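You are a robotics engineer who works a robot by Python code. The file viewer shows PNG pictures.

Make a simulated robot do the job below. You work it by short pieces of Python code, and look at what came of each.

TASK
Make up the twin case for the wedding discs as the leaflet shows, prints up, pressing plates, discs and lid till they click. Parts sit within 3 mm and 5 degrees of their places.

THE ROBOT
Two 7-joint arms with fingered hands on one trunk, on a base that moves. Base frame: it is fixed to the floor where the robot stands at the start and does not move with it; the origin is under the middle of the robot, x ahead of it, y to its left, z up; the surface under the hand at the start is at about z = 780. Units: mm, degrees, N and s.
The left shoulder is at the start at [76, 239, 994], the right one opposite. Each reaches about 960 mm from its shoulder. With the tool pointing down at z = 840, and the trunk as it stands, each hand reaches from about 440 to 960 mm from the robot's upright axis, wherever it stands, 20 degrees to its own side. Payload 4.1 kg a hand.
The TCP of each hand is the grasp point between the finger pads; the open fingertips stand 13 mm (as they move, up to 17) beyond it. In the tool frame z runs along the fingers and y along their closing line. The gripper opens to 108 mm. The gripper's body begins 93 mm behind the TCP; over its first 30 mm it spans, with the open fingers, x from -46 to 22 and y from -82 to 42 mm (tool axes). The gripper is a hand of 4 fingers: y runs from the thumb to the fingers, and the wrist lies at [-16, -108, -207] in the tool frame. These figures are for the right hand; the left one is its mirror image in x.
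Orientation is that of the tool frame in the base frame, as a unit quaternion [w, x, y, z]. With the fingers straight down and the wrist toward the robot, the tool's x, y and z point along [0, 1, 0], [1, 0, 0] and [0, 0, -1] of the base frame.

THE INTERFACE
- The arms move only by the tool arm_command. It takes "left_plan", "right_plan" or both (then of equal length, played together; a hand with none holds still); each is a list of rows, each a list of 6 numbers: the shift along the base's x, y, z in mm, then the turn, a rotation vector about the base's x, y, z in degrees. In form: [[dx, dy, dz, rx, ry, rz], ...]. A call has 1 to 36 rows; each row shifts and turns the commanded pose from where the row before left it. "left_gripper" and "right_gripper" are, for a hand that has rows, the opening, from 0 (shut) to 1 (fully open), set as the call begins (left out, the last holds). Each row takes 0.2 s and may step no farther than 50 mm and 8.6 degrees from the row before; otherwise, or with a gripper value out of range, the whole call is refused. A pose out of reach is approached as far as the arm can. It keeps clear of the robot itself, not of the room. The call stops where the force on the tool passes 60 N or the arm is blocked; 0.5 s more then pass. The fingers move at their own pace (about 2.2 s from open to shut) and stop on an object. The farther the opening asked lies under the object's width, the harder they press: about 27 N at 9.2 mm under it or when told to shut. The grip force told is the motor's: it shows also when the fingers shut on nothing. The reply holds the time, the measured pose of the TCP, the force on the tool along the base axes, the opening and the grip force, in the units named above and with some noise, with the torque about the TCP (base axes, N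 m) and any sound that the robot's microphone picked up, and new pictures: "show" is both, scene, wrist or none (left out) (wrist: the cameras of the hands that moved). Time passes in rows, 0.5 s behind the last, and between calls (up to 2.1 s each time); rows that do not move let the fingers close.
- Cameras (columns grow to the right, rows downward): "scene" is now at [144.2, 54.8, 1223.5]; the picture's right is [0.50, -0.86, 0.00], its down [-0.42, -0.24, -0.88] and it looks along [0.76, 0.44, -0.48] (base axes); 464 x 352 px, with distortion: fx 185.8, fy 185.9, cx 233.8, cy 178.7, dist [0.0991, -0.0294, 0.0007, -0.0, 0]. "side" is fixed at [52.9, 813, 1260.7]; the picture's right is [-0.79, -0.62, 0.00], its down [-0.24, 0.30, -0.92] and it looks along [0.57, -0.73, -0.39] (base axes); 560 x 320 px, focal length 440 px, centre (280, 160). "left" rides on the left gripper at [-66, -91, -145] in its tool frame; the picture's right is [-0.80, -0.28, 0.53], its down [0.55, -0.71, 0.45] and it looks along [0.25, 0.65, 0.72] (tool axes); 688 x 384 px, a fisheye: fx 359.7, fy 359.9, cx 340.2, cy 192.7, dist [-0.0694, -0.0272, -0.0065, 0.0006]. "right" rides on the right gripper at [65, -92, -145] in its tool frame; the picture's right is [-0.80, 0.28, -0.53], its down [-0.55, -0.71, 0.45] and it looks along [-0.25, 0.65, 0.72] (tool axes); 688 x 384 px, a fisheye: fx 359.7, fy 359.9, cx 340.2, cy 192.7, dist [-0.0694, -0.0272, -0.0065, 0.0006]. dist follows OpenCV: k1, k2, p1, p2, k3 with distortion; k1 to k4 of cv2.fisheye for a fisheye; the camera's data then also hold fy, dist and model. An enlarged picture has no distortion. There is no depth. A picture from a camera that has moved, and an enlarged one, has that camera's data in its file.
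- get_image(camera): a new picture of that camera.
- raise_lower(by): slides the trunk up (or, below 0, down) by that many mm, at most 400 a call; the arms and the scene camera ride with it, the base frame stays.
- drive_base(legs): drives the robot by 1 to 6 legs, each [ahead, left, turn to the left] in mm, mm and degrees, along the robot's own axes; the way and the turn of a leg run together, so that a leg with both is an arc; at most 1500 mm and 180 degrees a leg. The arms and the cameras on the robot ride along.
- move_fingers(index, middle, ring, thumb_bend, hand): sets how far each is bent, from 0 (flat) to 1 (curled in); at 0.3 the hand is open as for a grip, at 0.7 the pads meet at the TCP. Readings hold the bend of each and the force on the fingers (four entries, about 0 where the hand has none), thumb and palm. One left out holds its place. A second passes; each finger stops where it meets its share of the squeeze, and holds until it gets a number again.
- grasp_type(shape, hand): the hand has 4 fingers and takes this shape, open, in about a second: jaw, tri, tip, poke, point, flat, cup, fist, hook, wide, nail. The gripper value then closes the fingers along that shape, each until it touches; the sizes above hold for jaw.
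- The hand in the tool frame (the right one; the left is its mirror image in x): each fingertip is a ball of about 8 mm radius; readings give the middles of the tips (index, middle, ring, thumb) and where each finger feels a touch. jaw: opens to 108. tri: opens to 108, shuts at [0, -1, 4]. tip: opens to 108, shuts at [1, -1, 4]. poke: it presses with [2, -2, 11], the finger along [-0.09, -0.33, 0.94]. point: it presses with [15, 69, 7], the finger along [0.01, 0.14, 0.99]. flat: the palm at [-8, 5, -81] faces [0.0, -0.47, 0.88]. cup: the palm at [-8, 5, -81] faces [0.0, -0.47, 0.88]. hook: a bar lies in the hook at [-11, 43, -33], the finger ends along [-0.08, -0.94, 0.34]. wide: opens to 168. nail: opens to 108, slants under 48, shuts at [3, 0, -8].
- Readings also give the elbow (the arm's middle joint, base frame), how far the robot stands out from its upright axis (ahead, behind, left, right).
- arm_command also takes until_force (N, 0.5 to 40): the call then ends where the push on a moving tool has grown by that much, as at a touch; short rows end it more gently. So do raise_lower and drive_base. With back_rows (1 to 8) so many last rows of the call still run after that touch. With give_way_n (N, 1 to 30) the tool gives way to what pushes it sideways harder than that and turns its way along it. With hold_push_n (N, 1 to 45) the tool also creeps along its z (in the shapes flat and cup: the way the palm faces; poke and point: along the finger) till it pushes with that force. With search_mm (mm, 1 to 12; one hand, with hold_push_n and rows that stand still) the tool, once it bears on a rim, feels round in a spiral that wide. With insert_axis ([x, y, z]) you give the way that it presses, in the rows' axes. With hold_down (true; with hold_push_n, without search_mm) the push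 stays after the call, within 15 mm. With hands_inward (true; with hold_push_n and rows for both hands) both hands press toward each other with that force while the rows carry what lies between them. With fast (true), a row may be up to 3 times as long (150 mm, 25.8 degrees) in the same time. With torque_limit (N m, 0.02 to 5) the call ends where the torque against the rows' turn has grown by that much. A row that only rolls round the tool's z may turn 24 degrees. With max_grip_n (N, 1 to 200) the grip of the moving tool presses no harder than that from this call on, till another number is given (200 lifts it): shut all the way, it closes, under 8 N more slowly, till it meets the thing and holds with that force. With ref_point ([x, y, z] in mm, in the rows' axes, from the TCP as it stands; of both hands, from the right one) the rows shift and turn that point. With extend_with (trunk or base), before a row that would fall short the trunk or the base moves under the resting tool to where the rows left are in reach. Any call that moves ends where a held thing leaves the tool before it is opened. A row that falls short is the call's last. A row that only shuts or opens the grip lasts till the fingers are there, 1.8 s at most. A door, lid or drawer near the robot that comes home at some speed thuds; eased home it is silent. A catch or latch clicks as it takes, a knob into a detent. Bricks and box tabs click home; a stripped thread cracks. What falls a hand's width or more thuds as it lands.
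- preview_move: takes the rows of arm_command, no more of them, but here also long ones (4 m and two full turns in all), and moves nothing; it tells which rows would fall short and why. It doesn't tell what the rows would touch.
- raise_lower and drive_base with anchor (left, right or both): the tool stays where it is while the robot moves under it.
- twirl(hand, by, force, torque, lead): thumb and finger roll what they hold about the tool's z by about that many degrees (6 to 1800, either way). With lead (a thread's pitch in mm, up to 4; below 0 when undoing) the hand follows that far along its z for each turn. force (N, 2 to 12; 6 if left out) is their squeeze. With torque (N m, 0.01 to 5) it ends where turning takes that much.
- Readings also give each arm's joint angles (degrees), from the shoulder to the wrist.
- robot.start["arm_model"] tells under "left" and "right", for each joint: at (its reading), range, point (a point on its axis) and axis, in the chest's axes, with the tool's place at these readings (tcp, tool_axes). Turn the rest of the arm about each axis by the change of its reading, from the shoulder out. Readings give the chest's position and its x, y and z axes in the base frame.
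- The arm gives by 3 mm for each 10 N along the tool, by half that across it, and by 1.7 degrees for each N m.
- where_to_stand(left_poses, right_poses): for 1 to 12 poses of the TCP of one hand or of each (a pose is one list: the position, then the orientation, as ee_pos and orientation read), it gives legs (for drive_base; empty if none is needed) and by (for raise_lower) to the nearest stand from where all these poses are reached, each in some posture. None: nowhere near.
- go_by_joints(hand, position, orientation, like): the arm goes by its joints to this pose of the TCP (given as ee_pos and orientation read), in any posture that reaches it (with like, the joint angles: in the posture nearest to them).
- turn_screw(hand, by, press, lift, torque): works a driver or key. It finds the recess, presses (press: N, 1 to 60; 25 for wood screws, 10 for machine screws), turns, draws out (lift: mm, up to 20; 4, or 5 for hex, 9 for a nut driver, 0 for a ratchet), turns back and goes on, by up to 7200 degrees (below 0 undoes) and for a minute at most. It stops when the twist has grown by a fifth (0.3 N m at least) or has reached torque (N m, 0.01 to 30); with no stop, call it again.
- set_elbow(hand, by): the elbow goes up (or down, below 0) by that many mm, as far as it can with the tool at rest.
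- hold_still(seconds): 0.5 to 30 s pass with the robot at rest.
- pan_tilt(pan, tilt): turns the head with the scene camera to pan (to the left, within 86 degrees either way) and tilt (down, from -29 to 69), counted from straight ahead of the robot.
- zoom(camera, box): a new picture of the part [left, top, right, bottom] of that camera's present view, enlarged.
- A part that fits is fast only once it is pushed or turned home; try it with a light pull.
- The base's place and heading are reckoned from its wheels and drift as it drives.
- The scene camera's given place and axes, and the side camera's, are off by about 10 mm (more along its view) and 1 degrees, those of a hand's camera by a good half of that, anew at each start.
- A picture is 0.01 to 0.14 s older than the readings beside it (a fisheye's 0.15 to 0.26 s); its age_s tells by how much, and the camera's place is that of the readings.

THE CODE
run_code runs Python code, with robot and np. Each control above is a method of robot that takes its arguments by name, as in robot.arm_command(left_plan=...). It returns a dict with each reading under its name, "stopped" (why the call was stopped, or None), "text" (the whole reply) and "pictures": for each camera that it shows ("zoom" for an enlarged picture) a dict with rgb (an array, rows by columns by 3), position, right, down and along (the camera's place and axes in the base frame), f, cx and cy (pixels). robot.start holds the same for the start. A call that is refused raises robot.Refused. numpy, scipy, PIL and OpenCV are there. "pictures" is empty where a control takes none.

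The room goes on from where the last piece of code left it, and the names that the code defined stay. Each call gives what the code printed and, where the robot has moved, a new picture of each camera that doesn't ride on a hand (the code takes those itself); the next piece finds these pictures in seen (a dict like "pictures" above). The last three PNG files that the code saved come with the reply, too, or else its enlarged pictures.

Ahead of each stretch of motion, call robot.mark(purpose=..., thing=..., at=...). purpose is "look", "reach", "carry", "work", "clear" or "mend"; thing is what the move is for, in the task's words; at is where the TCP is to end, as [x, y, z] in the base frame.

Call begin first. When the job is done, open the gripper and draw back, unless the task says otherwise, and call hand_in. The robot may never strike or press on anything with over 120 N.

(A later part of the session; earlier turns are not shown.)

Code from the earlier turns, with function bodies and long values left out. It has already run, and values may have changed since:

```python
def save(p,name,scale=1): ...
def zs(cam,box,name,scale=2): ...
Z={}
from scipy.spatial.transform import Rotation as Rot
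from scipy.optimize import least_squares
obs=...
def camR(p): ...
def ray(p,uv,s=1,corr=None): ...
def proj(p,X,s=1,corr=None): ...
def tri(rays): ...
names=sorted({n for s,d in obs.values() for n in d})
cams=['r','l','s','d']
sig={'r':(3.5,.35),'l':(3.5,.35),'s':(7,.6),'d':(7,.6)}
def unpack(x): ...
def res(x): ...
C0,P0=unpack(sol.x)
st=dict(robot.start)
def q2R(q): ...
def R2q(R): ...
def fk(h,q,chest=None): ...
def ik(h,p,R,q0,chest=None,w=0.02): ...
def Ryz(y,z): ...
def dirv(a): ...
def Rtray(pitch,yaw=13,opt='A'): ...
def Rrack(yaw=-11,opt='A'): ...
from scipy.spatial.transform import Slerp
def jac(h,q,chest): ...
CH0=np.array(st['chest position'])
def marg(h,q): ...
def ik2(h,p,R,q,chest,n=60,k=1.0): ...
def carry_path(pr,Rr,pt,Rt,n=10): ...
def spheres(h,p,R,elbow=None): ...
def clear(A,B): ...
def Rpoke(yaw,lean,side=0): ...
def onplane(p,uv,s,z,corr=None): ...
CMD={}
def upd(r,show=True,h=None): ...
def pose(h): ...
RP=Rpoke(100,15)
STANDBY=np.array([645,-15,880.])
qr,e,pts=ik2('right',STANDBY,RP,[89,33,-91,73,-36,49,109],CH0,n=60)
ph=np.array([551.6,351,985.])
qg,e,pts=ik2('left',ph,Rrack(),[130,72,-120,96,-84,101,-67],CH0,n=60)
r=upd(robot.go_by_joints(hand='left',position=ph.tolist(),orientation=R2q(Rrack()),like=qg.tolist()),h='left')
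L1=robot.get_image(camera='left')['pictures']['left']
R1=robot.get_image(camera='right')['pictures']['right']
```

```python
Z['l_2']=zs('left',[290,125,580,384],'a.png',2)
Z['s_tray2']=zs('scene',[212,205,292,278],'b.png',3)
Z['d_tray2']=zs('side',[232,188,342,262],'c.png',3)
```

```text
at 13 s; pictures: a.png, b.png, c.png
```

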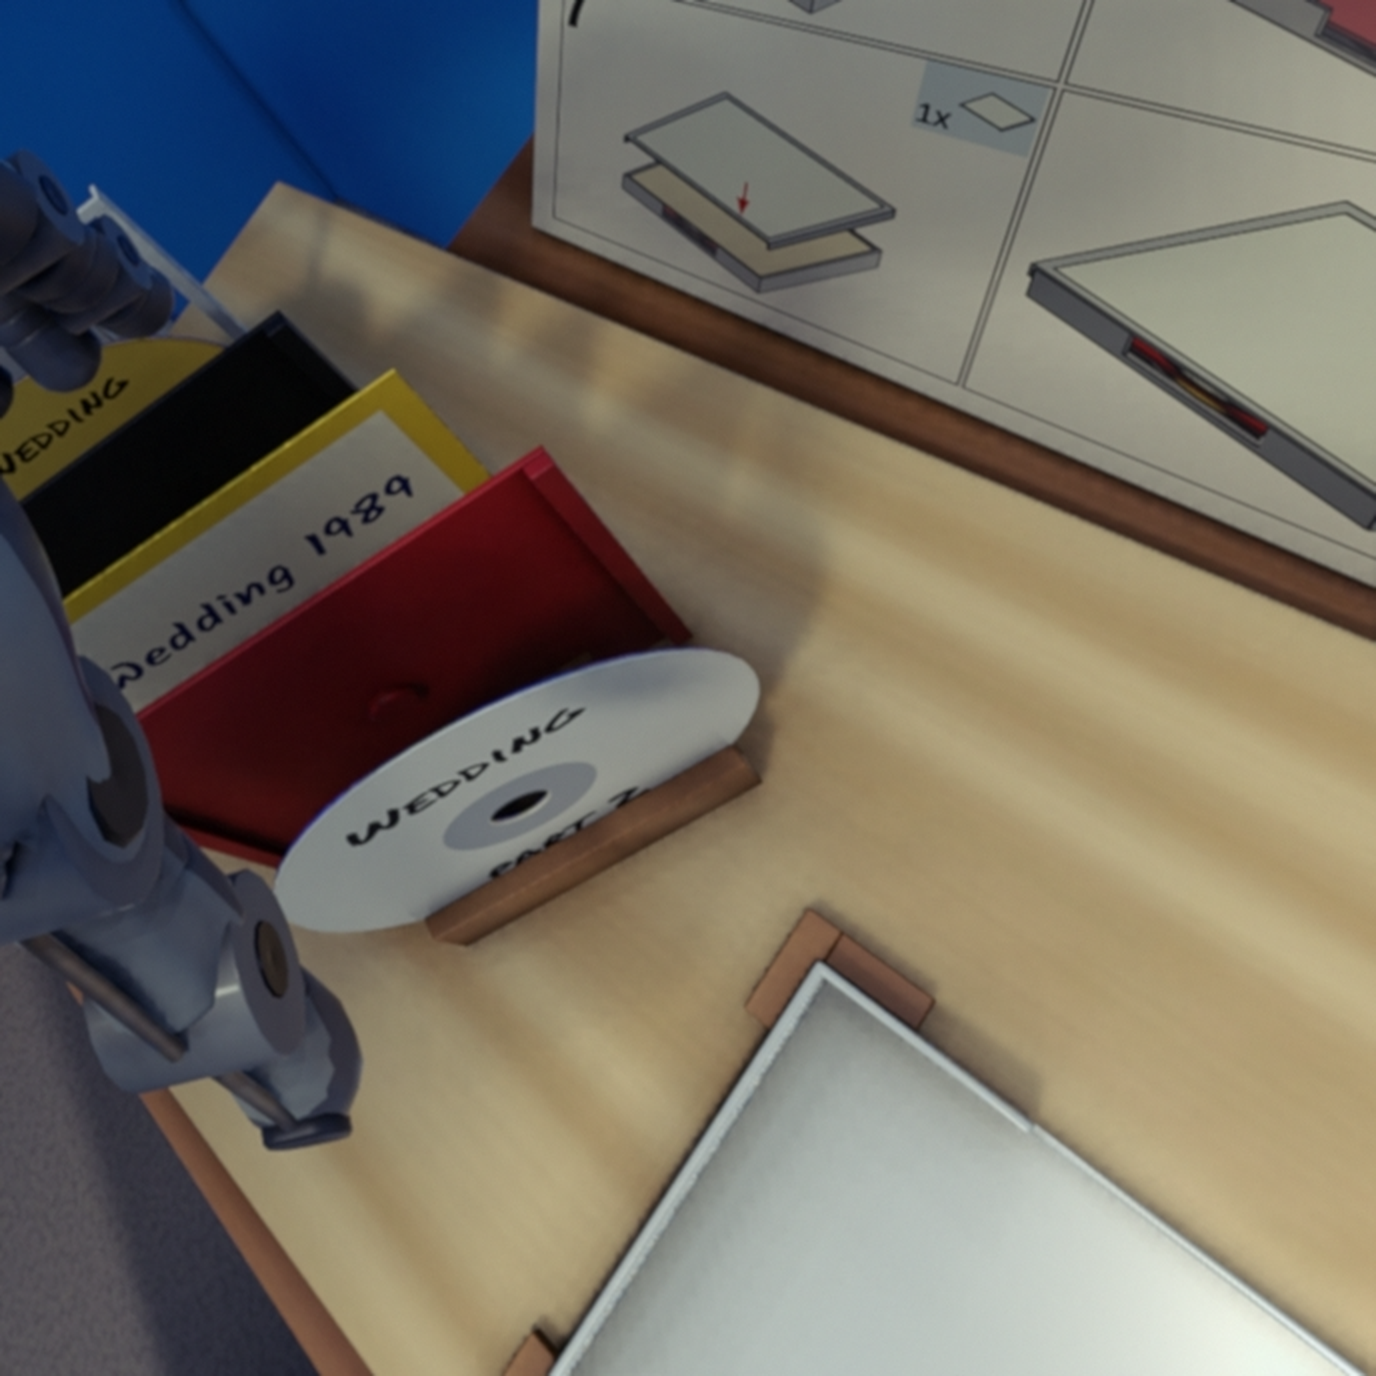

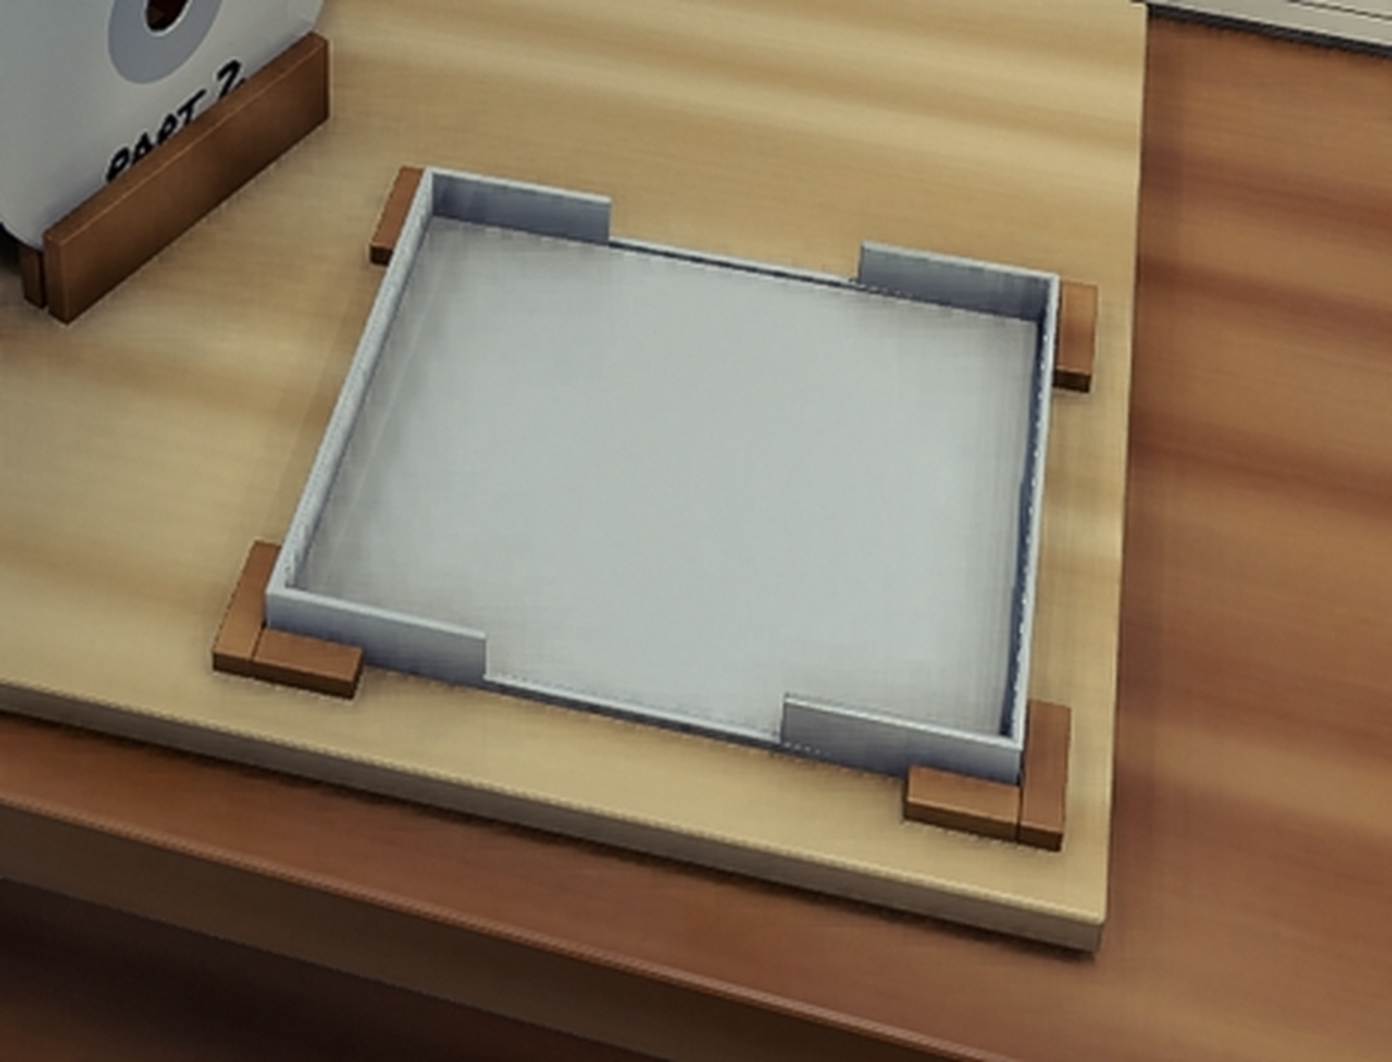

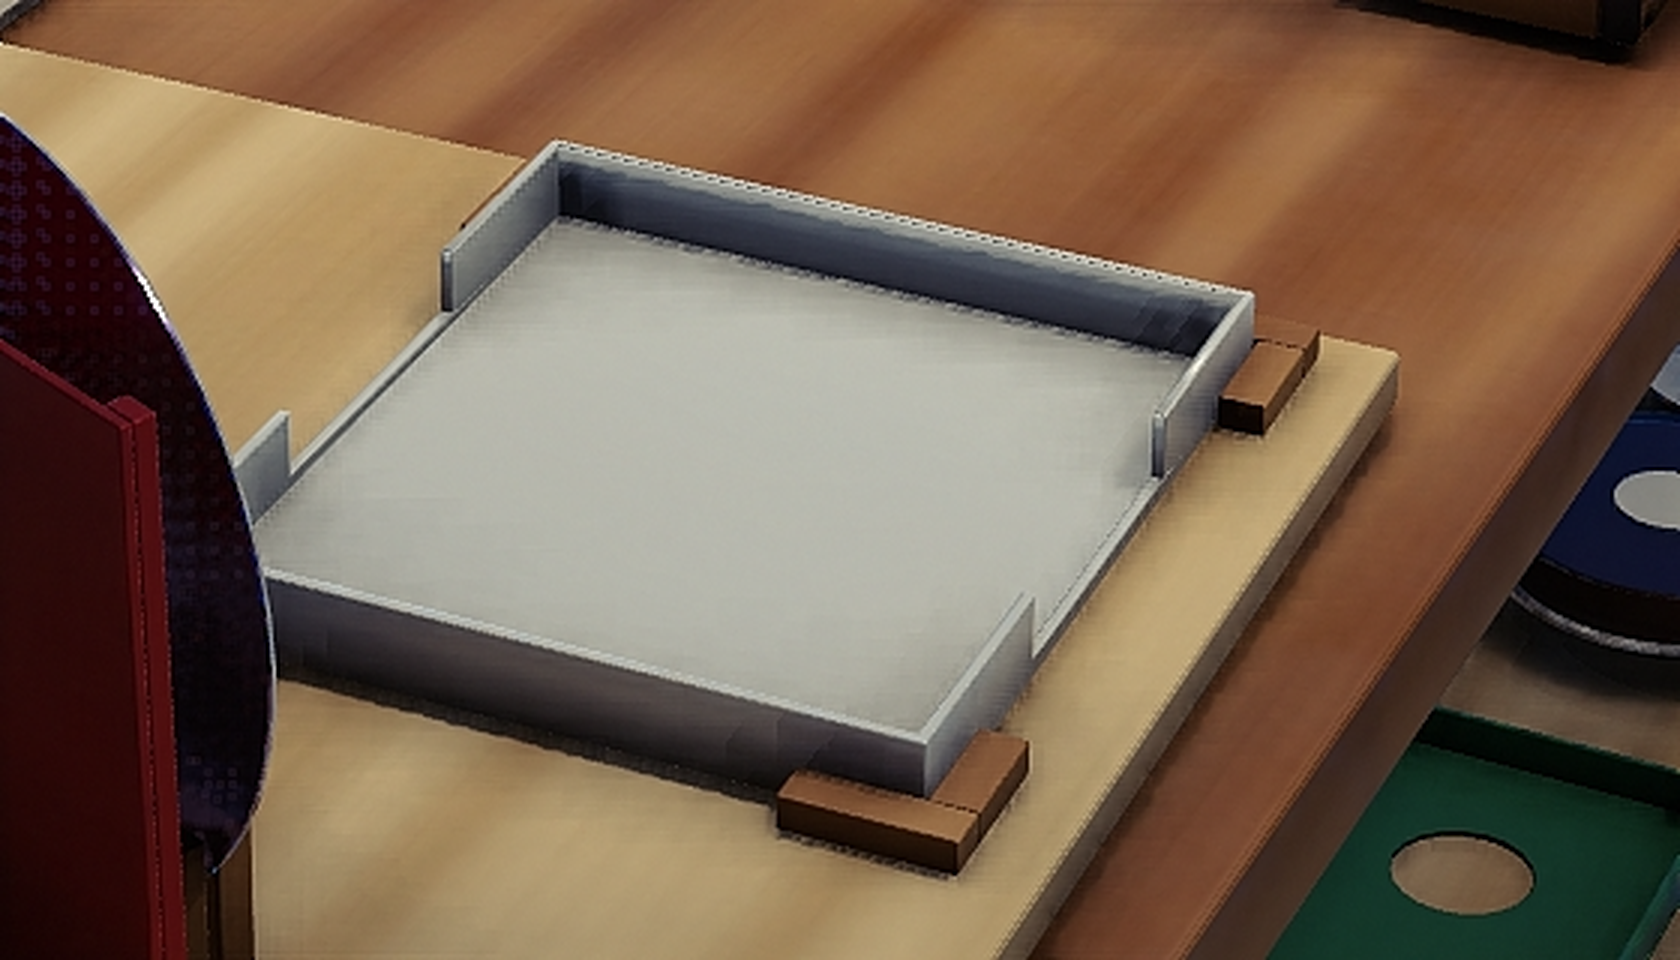

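```python
obs.update({
's_all2':(3,dict(bNL=(85,644),bNR=(1204,887),bFR=(1224,431),pBR=(1374,457),rNTb=(511,367),rFTf=(752,239),rNBf=(555,601),cNT=(419,353),cFT=(662,228),cNB=(464,578),lNT=(149,313),lNB=(211,537),wh=(735,428))),
'd_all2':(3,dict(bNR=(1620,330),bFR=(962,186),pBR=(1043,126),pBL=(269,676),cFT=(666,248),cNT=(947,447),cNB=(974,835),rFTb=(751,184),rNTb=(1031,361),rNTf=(1046,358),rNBf=(1066,735),kFTb=(578,309),lFT=(350,436),lNT=(658,726))),
'r_all2':(2,dict(bNL=(691,310),bNR=(190,788),bFL=(1183,680),tNL=(549,533),tNR=(351,752),tFR=(869,1073),tFL=(928,794),kNR=(275,777),kFR=(875,1127),kNL=(516,530),wh=(998,584),rFTf=(1293,537),cFT=(1280,495),rNBf=(759,549),lFT=(1273,397),lNT=(1001,141))),
'l_2':(2,dict(bFL=(278,182),pBL=(533,226),tFL=(820,961),kFL=(809,909),wh=(520,804),rFTb=(541,446),rFTf=(553,461),cFT=(393,370),kFTb=(278,311),lFTt=(93,186))),
's_tray2':(3,dict(tFL=(425,167),tFR=(1059,274),tNR=(1022,744),tNL=(266,591),kNL=(213,650),kNR=(1064,825),kFL=(402,167),kFR=(1098,285),bNR=(1106,918),bFR=(1148,3))),
'd_tray2':(3,dict(tFR=(556,140),tNR=(1254,293),tNL=(925,742),kNL=(958,843),kNR=(1320,332),bNR=(1397,352))),
})
EP={k:(1 if k.endswith('2') else 0) for k in obs}
BC=np.array([567.5,248,0.])
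def mv(X,T): return Rot.from_euler('z',T[2],degrees=True).apply(np.asarray(X,float)-BC)+BC+[T[0],T[1],0]
def runBA(Cinit,Pinit,Tinit,verbose=True):
    nE=max(EP.values()); nn=len(names)
    shots=sorted({(k[0],EP[k]) for k in obs if k[0]!='d'})
    def un(x):
        C={c:x[6*i:6*i+6] for i,c in enumerate(cams)}; P={n:x[24+3*i:27+3*i] for i,n in enumerate(names)}
        o=24+3*nn; T=[np.zeros(3)]+[x[o+3*i:o+3*i+3] for i in range(nE)]; o+=3*nE
        D={s:x[o+6*i:o+6*i+6] for i,s in enumerate(shots)}
        return C,P,T,D
    def rs(x):
        C,P,T,D=un(x); r=[]
        for k,(s,d) in obs.items():
            ns=list(d); X=np.array([P[n] for n in ns]); Xm=mv(X,T[EP[k]]); fx=np.array([n[0]=='p' for n in ns]); Xm[fx]=X[fx]
            w=np.array([1.5 if n[0] in 'bpt' or (n[0]=='k' and len(n)==3) else 3.0 for n in ns])
            cc=C[k[0]]+D.get((k[0],EP[k]),0)
            r+=list(((proj(Z[k],Xm,s,cc)-np.array([d[n] for n in ns]))/w[:,None]).ravel())
        for c in cams: r+=list(C[c][:3]/sig[c][0])+list(C[c][3:]/sig[c][1])
        for s in shots: r+=list(D[s][:3]/0.3)+list(D[s][3:]/0.08)
        for g in (['bNL','bNR','bFL','bFR','cNB','rNBf','kNBf','lNB'],['tFL','tFR','tNL','tNR'],['kFL','kFR','kNL','kNR']):
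            z=np.array([P[n][2] for n in g]); r+=list((z-z.mean())/0.3)
        return np.array(r)
    x0=np.concatenate([Cinit[c] for c in cams]+[Pinit[n] for n in names]+list(Tinit)+[np.zeros(6*len(shots))])
    s=least_squares(rs,x0,loss='soft_l1',x_scale='jac',max_nfev=40); C,P,T,D=un(s.x)
    if verbose:
        print('rms',np.sqrt(np.mean(rs(s.x)**2)))
        for c in cams: print(c,C[c][:3],np.round(C[c][3:],2).tolist())
        for k in D: print(k,np.round(D[k],2).tolist())
        print('T',[np.round(t,2).tolist() for t in T])
    return C,P,T,D
sig={'r':(4,.5),'l':(4,.5),'s':(8,.8),'d':(8,.8)}
C1,P1,T1,D1=runBA(C0,P0,[np.array([-10,95,-2.])])
for n in names: print(n,P1[n],mv(P1[n],T1[1]))
```

```text
rms 0.8445706470560137
r [ 2.9  0.5 -8.2] [0.44, -0.73, 0.15]
l [0.8 2.2 5.4] [0.62, -0.05, 0.7]
s [ 0.7 -4.  -3.6] [-0.56, 1.49, 0.08]
d [ 1.7  0.4 10.5] [0.19, -0.14, -0.68]
('l', 0) [0.05, 0.07, 0.08, -0.1, 0.05, 0.01]
('l', 1) [-0.04, -0.06, -0.06, 0.17, -0.05, 0.0]
('r', 0) [0.03, -0.01, -0.02, -0.04, 0.03, 0.01]
('r', 1) [-0.02, 0.01, 0.0, 0.05, -0.05, -0.0]
('s', 0) [0.06, -0.07, 0.03, -0.03, 0.02, -0.14]
('s', 1) [-0.06, 0.06, -0.04, 0.03, -0.01, 0.15]
T [[0.0, 0.0, 0.0], [-14.77, 105.17, 1.93]]
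bFL [644.7 499.2 791.5] [621.5 606.8 791.5]
bFR [747.   52.6 791.5] [738.7 163.9 791.5]
bNL [382.9 439.6 791.4] [361.8 538.4 791.4]
bNR [484.2  -6.3 791.3] [478.   96.2 791.3]
cFT [616.4 299.7 911. ] [599.9 406.5 911. ]
cNB [483.7 324.8 791.6] [466.4 427.1 791.6]
cNT [483.3 326.4 911.4] [465.9 428.7 911.4]
kFL [596.7 189.7 797.6] [583.8 295.8 797.6]
kFR [631.9  35.5 798. ] [624.2 143.  798. ]
kFTb [607.6 337.8 911. ] [589.8 444.2 911. ]
kFTf [606.3 333.6 912.4] [588.7 440.  912.4]
kNBf [473.3 360.4 791.6] [454.8 462.3 791.6]
kNL [458.2 158.6 797.2] [446.5 260.2 797.2]
kNR [493.1   4.6 797.5] [486.5 107.4 797.5]
kNTb [473.6 364.9 911.9] [454.9 466.8 911.9]
kNTf [473.1 360.2 911.2] [454.6 462.2 911.2]
lFT [593.6 416.7 916.9] [573.1 522.6 916.9]
lFTt [594.5 422.6 917. ] [573.9 528.6 917. ]
lNB [451.9 445.1 791.6] [430.5 546.3 791.6]
lNT [451.6 444.1 916.5] [430.3 545.3 916.5]
lNTt [452.1 450.2 918. ] [430.6 551.4 918. ]
pBL [673.7 502.  786. ] [650.3 610.6 786. ]
pBR [763.5  93.1 784.9] [753.8 205.  784.9]
pTR [ 906.9  124.7 1046.8] [ 896.1  241.4 1046.8]
rFTb [625.6 259.1 911.8] [610.4 366.2 911.8]
rFTf [625.5 255.  911.8] [610.5 362.1 911.8]
rNBf [491.3 280.3 791.8] [475.5 382.9 791.8]
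rNTb [492.1 285.7 911.9] [476.1 388.3 911.9]
rNTf [491.  280.5 911.8] [475.2 383.1 911.8]
tFL [590.4 179.7 806.4] [577.9 285.7 806.4]
tFR [621.7  42.1 806.5] [613.9 149.2 806.5]
tNL [468.3 152.3 806.3] [456.8 254.2 806.3]
tNR [499.7  14.7 806.4] [492.8 117.7 806.4]
wh [567.5 232.2 851. ] [553.3 337.3 851. ]
at 13 s; pictures: none, as the robot has not moved
```

```python
from scipy.interpolate import PchipInterpolator, CubicSpline
def plan(h,vias,step=30.,rstep=7.,n=None,ease=True,start=None,smooth=0):
    """vias: list of (pos,R). Returns rows and sampled poses on a smooth path from the measured pose."""
    p0,R0=start if start is not None else pose(h)
    ps=[p0]+[np.array(v[0],float) for v in vias]; Rs=[R0]+[v[1] for v in vias]
    seg=[max(np.linalg.norm(ps[i+1]-ps[i])/step,np.degrees(Rot.from_matrix(Rs[i+1]@Rs[i].T).magnitude())/rstep,1e-3) for i in range(len(vias))]
    s=np.concatenate([[0],np.cumsum(seg)]); S=s[-1]
    fp=PchipInterpolator(s,np.array(ps)) if len(vias)>1 else (lambda t: ps[0]+(ps[1]-ps[0])*t/S)
    sl=Slerp(s,Rot.from_matrix(Rs))
    N=n or int(np.ceil(S+(1.2 if ease and S>1.5 else 0)))
    while True:
        w=np.ones(N)
        if ease and N>=4: w[0]=w[-1]=0.45; w[1]=min(w[1],.9); w[-2]=min(w[-2],.85)
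        t=np.minimum(np.cumsum(w)/w.sum()*S,S)
        P=[p0]+[np.array(fp(x)) for x in t]; Q=[R0]+[sl(x).as_matrix() for x in t]
        rows=[np.concatenate([P[i+1]-P[i],np.degrees(Rot.from_matrix(Q[i+1]@Q[i].T).as_rotvec())]) for i in range(N)]
        if max(np.linalg.norm(r[:3]) for r in rows)<=49 and max(np.linalg.norm(r[3:]) for r in rows)<=8.5: break
        N+=1
    return [np.round(r,3).tolist() for r in rows],list(zip(P,Q))
def go(h,vias,grip=None,step=30.,rstep=7.,n=None,ease=True,pad=0,**kw):
    rows,_=plan(h,vias,step,rstep,n,ease); rows+=[[0]*6]*pad
    a={h+'_plan':rows}
    if grip is not None: a[h+'_gripper']=grip
    return upd(robot.arm_command(**a,**kw),h=h)
def rel(h,rows,grip=None,**kw):
    a={h+'_plan':[list(map(float,r))+[0.]*(6-len(r)) for r in rows]}
    if grip is not None: a[h+'_gripper']=grip
    return upd(robot.arm_command(**a,**kw),h=h)
def tip(h='right',i=0):
    p,R=pose(h); return p+R@np.array(st[h+'_fingertips'][i])
TIPR=np.array([1.0,1.1,3.2])
def tcp_for_tip(c,R=None): return np.array(c,float)-(RP if R is None else R)@TIPR
f1=dirv(14.8); r1=dirv(14.8-90)
c=mv(P1['tFR'],T1[1])-34*f1-20*r1
robot.mark(purpose='mend',thing='board with the case tray',at=[c[0],c[1],801])
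r=go('right',[(tcp_for_tip([600,90,850]),RP),(tcp_for_tip([c[0],c[1],812]),RP)],step=35)
r=rel('right',[[0,0,-2]]*12,until_force=2.5)
print('tip',tip())
Z['r_m']=zs('right',[200,120,460,380],'a.png',2)
Z['s_m']=zs('scene',[212,195,292,278],'b.png',3)
Z['d_m']=zs('side',[232,178,342,262],'c.png',3)
```

```text
t 15.1 stopped: None
  right [575.2, 157.1, 814.7] F [-0.6, 0.5, 0.1] gap 0.0 grip 0.0 ff [0.0, 0.0, 0.1, 0.0, 0.0, 0.1] q [89, 31, -89, 77, -36, 41, 114]
  > right joints allow a turn about the tool's z of: [90.0, -300.0]
t 17.2 stopped: stopped in row 8 (right hand): the force on the tool changed by as much as was asked; the commanded pose now lies on the row's line, as far along as the tool got
  right [577.1, 157.9, 804.8] F [0.8, -0.2, 0.1] gap 0.0 grip 0.0 ff [0.0, 0.0, 0.1, 0.0, 0.1, 0.0] q [88, 31, -89, 77, -36, 40, 114]
  > right joints allow a turn about the tool's z of: [90.0, -300.0]
  > stopped in row 8 (right hand): the force on the tool changed by as much as was asked; the commanded pose now lies on the row's line, as far along as the tool got
tip [574.1 157.1 801. ]
at 17 s; pictures: scene, side, a.png, b.png, c.png
```

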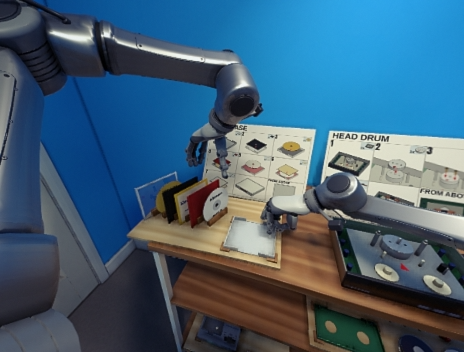

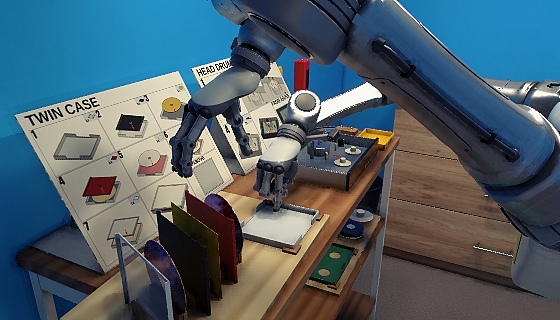

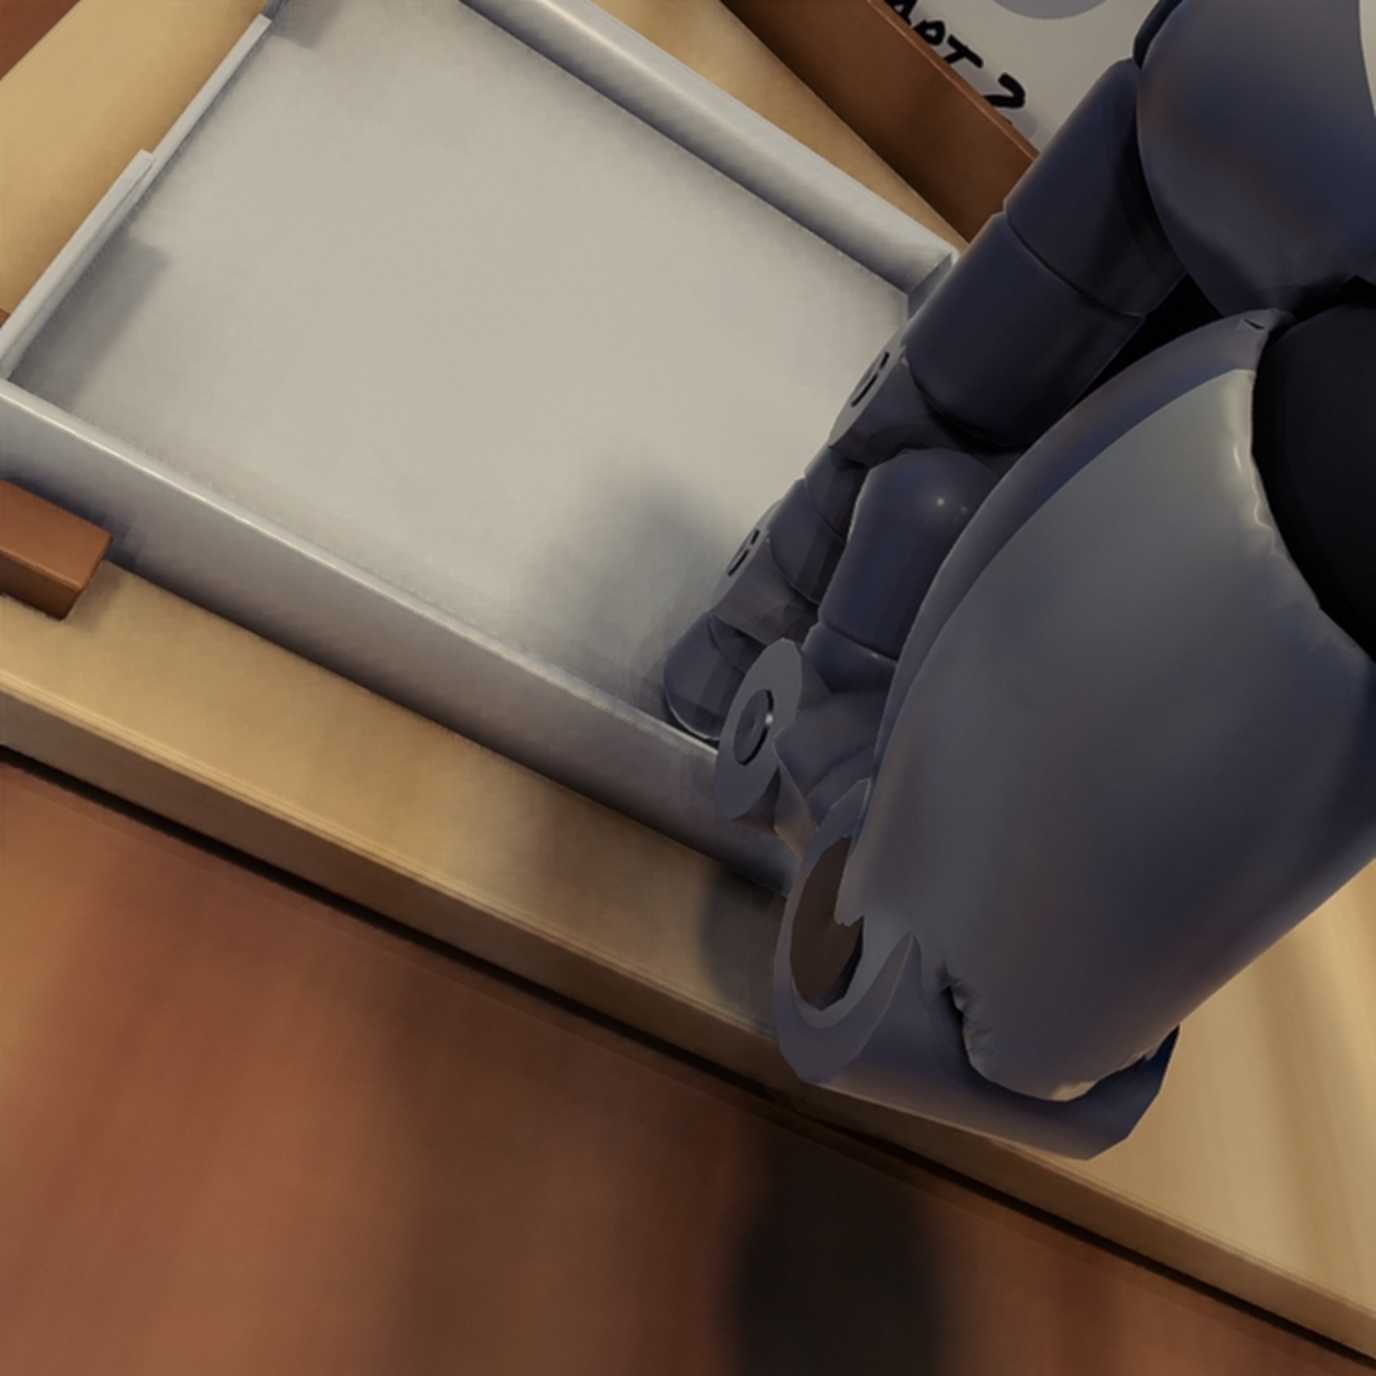

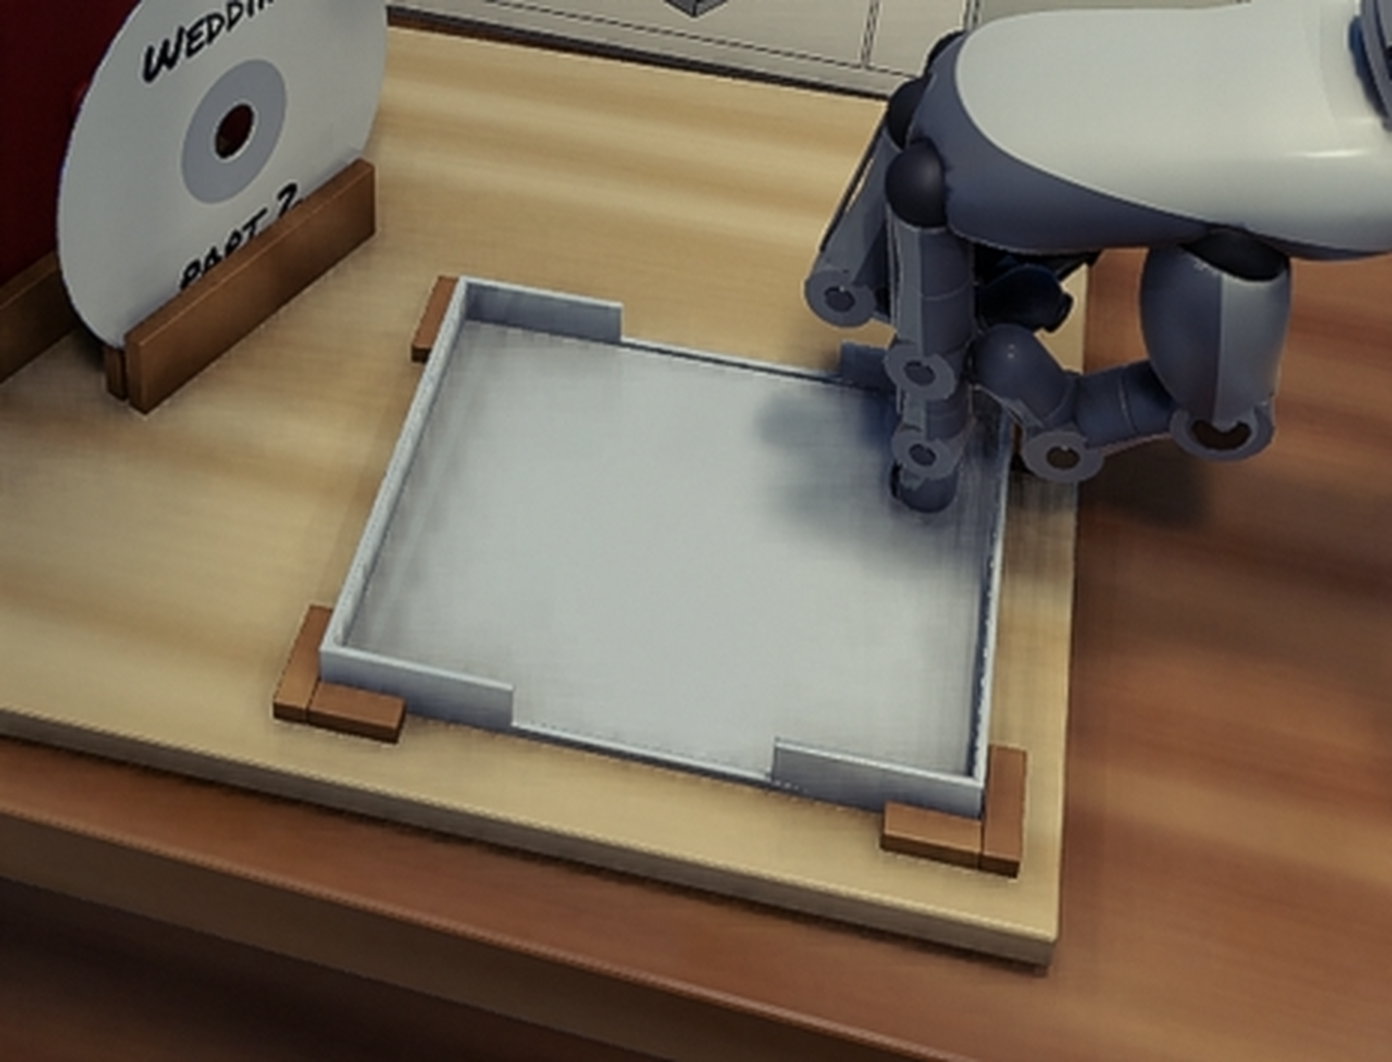

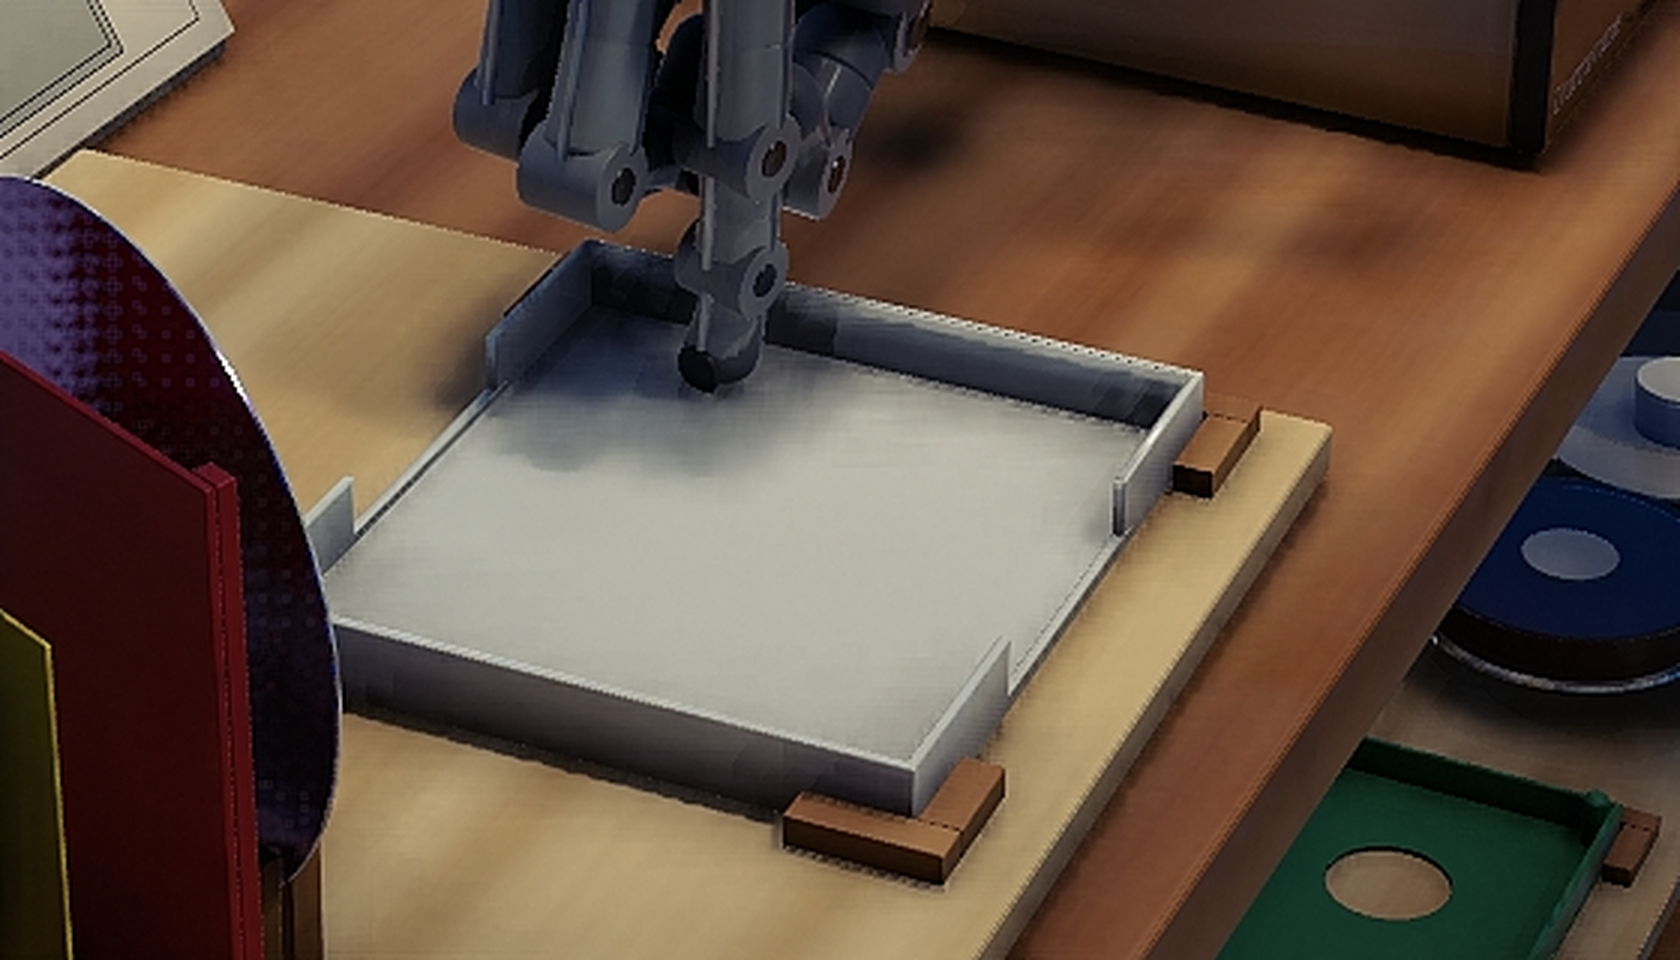

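```python
p,_=pose('right')
robot.mark(purpose='mend',thing='board with the case tray',at=(p+[10.4,-117.5,-1]).round(1).tolist())
r=go('right',[(p+[2.6,-9.7,-1.2],RP),(p+[10.4,-117.5,-1.2],RP)],step=6,until_force=25)
print('tip',tip(),st['right_fingertips'][0])
Z['s_all3']=zs('scene',[140,160,340,300],'a.png',3)
Z['d_all3']=zs('side',[130,160,370,320],'b.png',3)
```

```text
t 21.2 stopped: stopped in row 15 (right hand): the force on the tool changed by as much as was asked; the commanded pose now lies on the row's line, as far along as the tool got
  right [578.6, 96.9, 808.4] F [-3.6, 18.3, 4.5] gap 0.0 grip 0.1 ff [21.4, 0.1, 0.0, 0.0, 0.0, 0.0] q [84, 39, -87, 82, -35, 43, 109]
  > right joints allow a turn about the tool's z of: [110.0, -300.0]
  > stopped in row 15 (right hand): the force on the tool changed by as much as was asked; the commanded pose now lies on the row's line, as far along as the tool got
tip [574.7 108.2 805.4] [1.8, 10.5, 6.1]
at 21 s; pictures: scene, side, a.png, b.png
```

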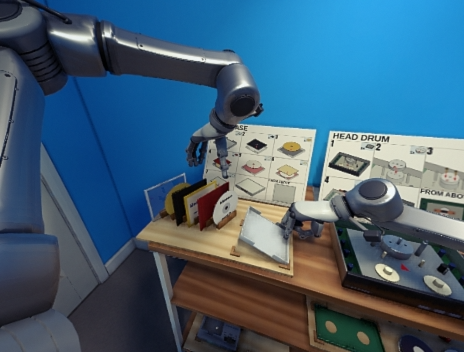

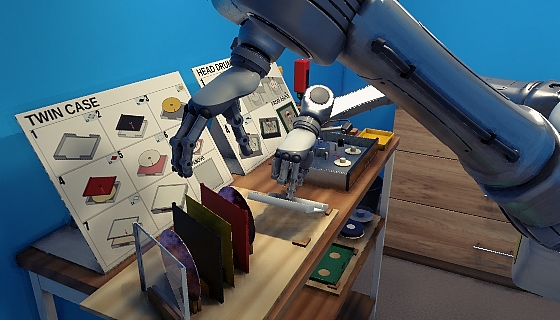

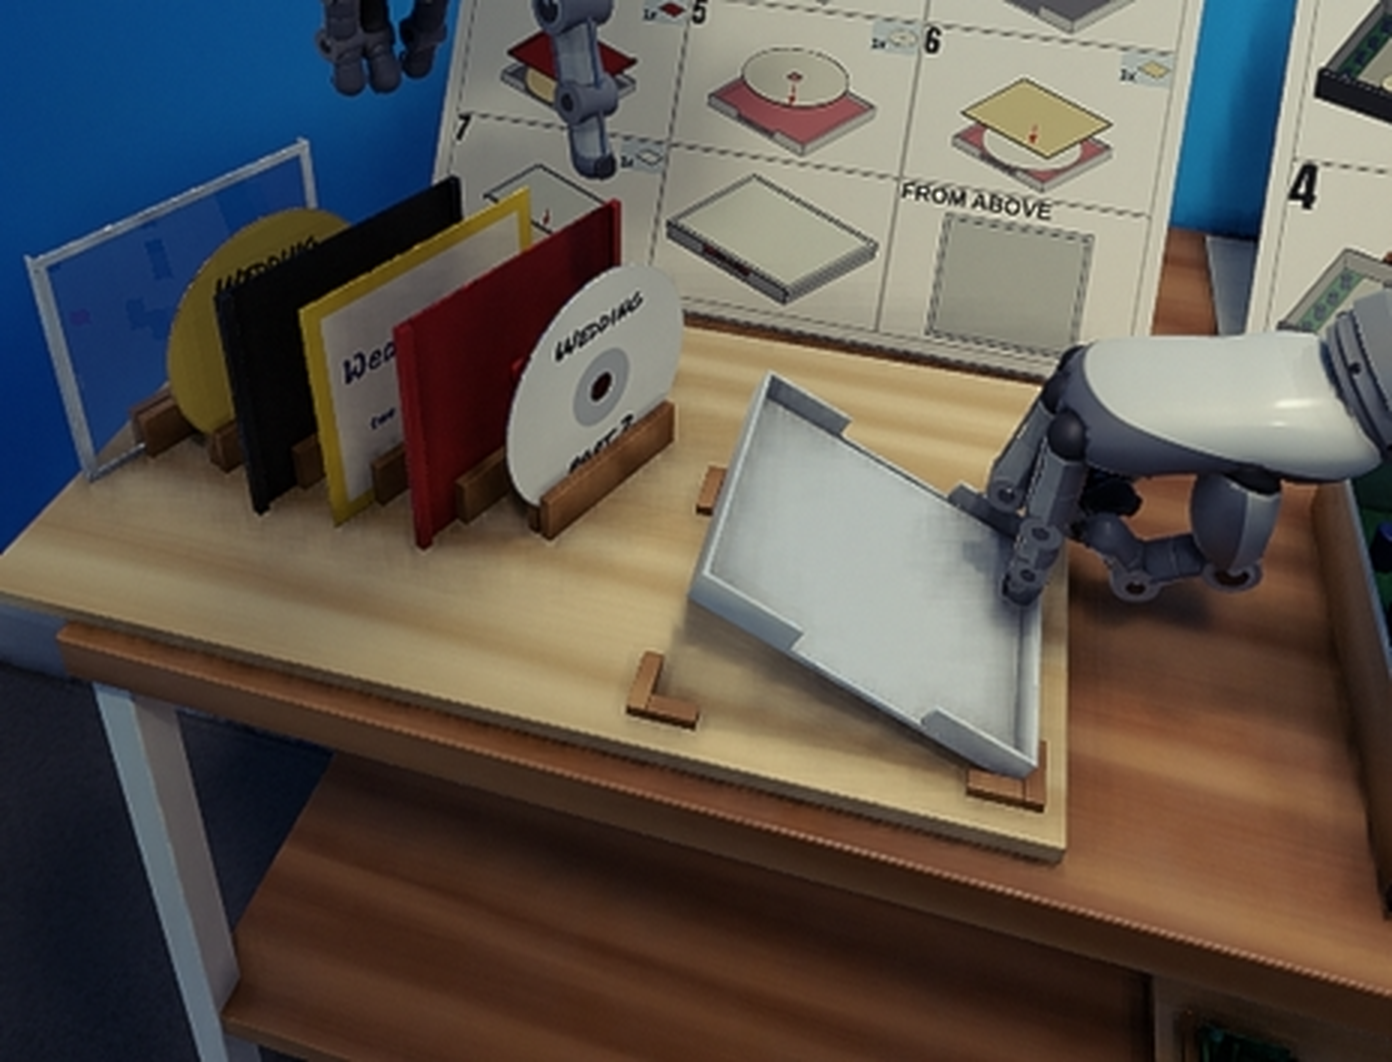

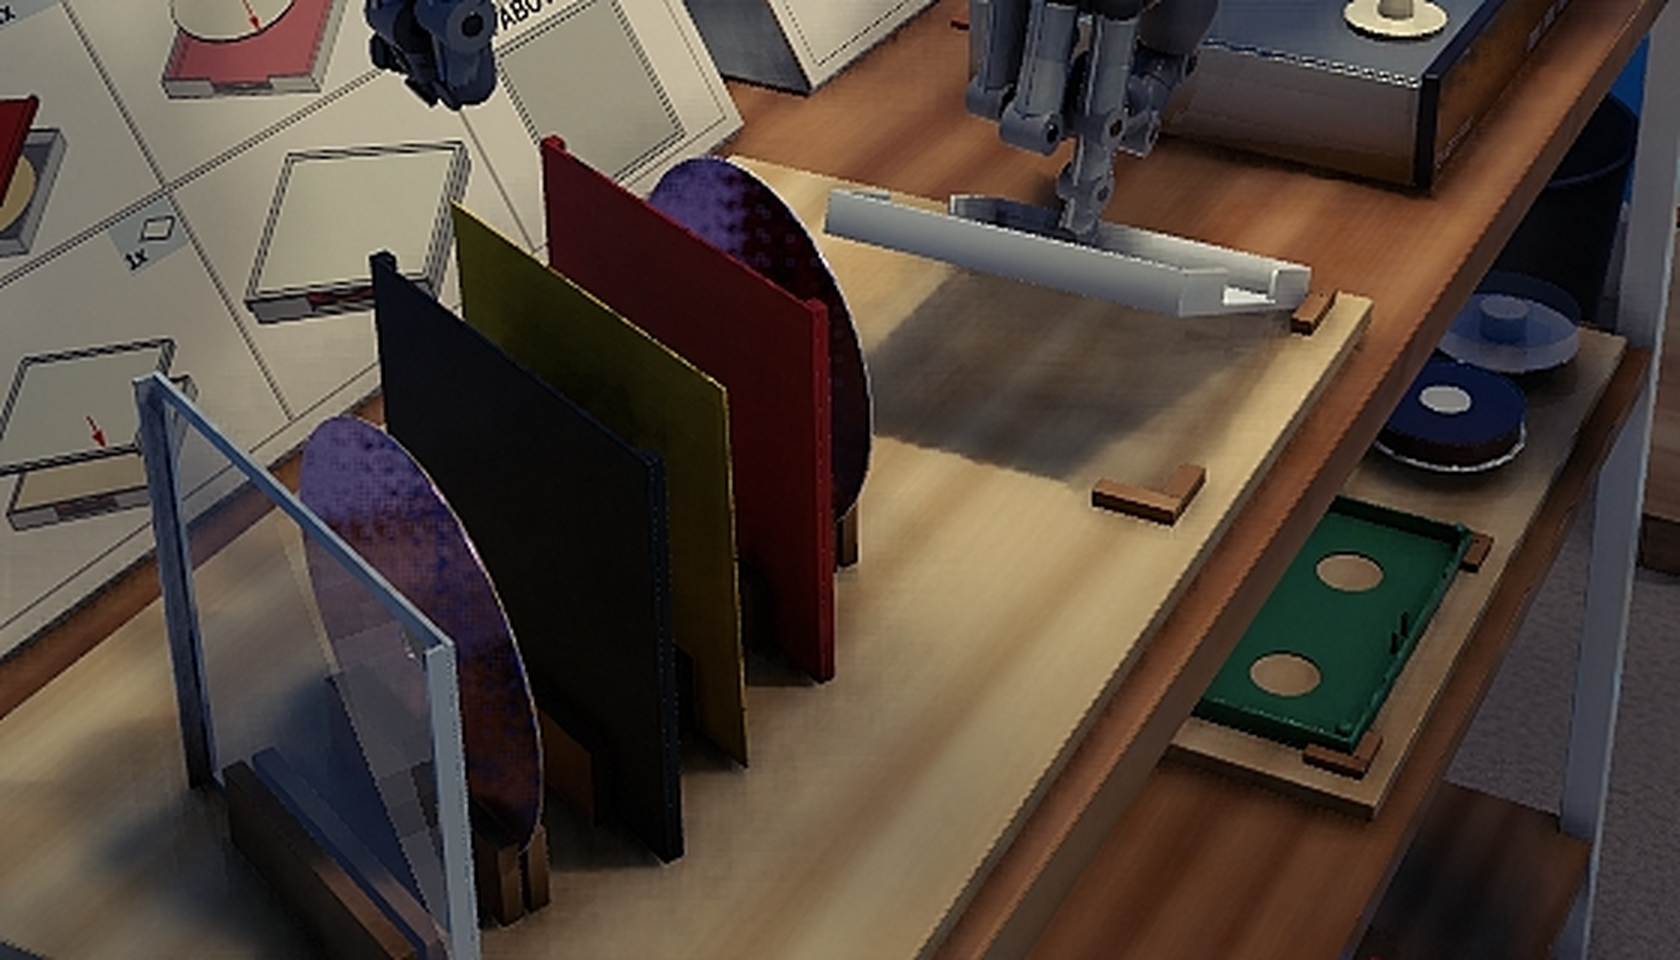

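```python
p,_=pose('right')
robot.mark(purpose='mend',thing='case tray',at=(p+[-2,21,-3]).round(1).tolist())
r=rel('right',[[-0.3,2.5,-0.2]]*5+[[-0.1,1.5,-0.3]]*6)
print('tip',tip(),st['right_fingertips'][0])
Z['s_t']=zs('scene',[215,195,325,290],'a.png',3)
Z['d_t']=zs('side',[232,168,362,252],'b.png',3)
```

```text
t 23.9 stopped: None
  right [577.5, 116.8, 804.5] F [-2.6, 12.2, 4.5] gap 0.0 grip 0.1 ff [13.4, 0.0, 0.0, 0.1, 0.1, 0.1] q [85, 36, -88, 81, -36, 41, 111]
  > right joints allow a turn about the tool's z of: [110.0, -300.0]
tip [575.8 111.2 802.6] [2.7, -5.5, 0.4]
at 24 s; pictures: scene, side, a.png, b.png
```

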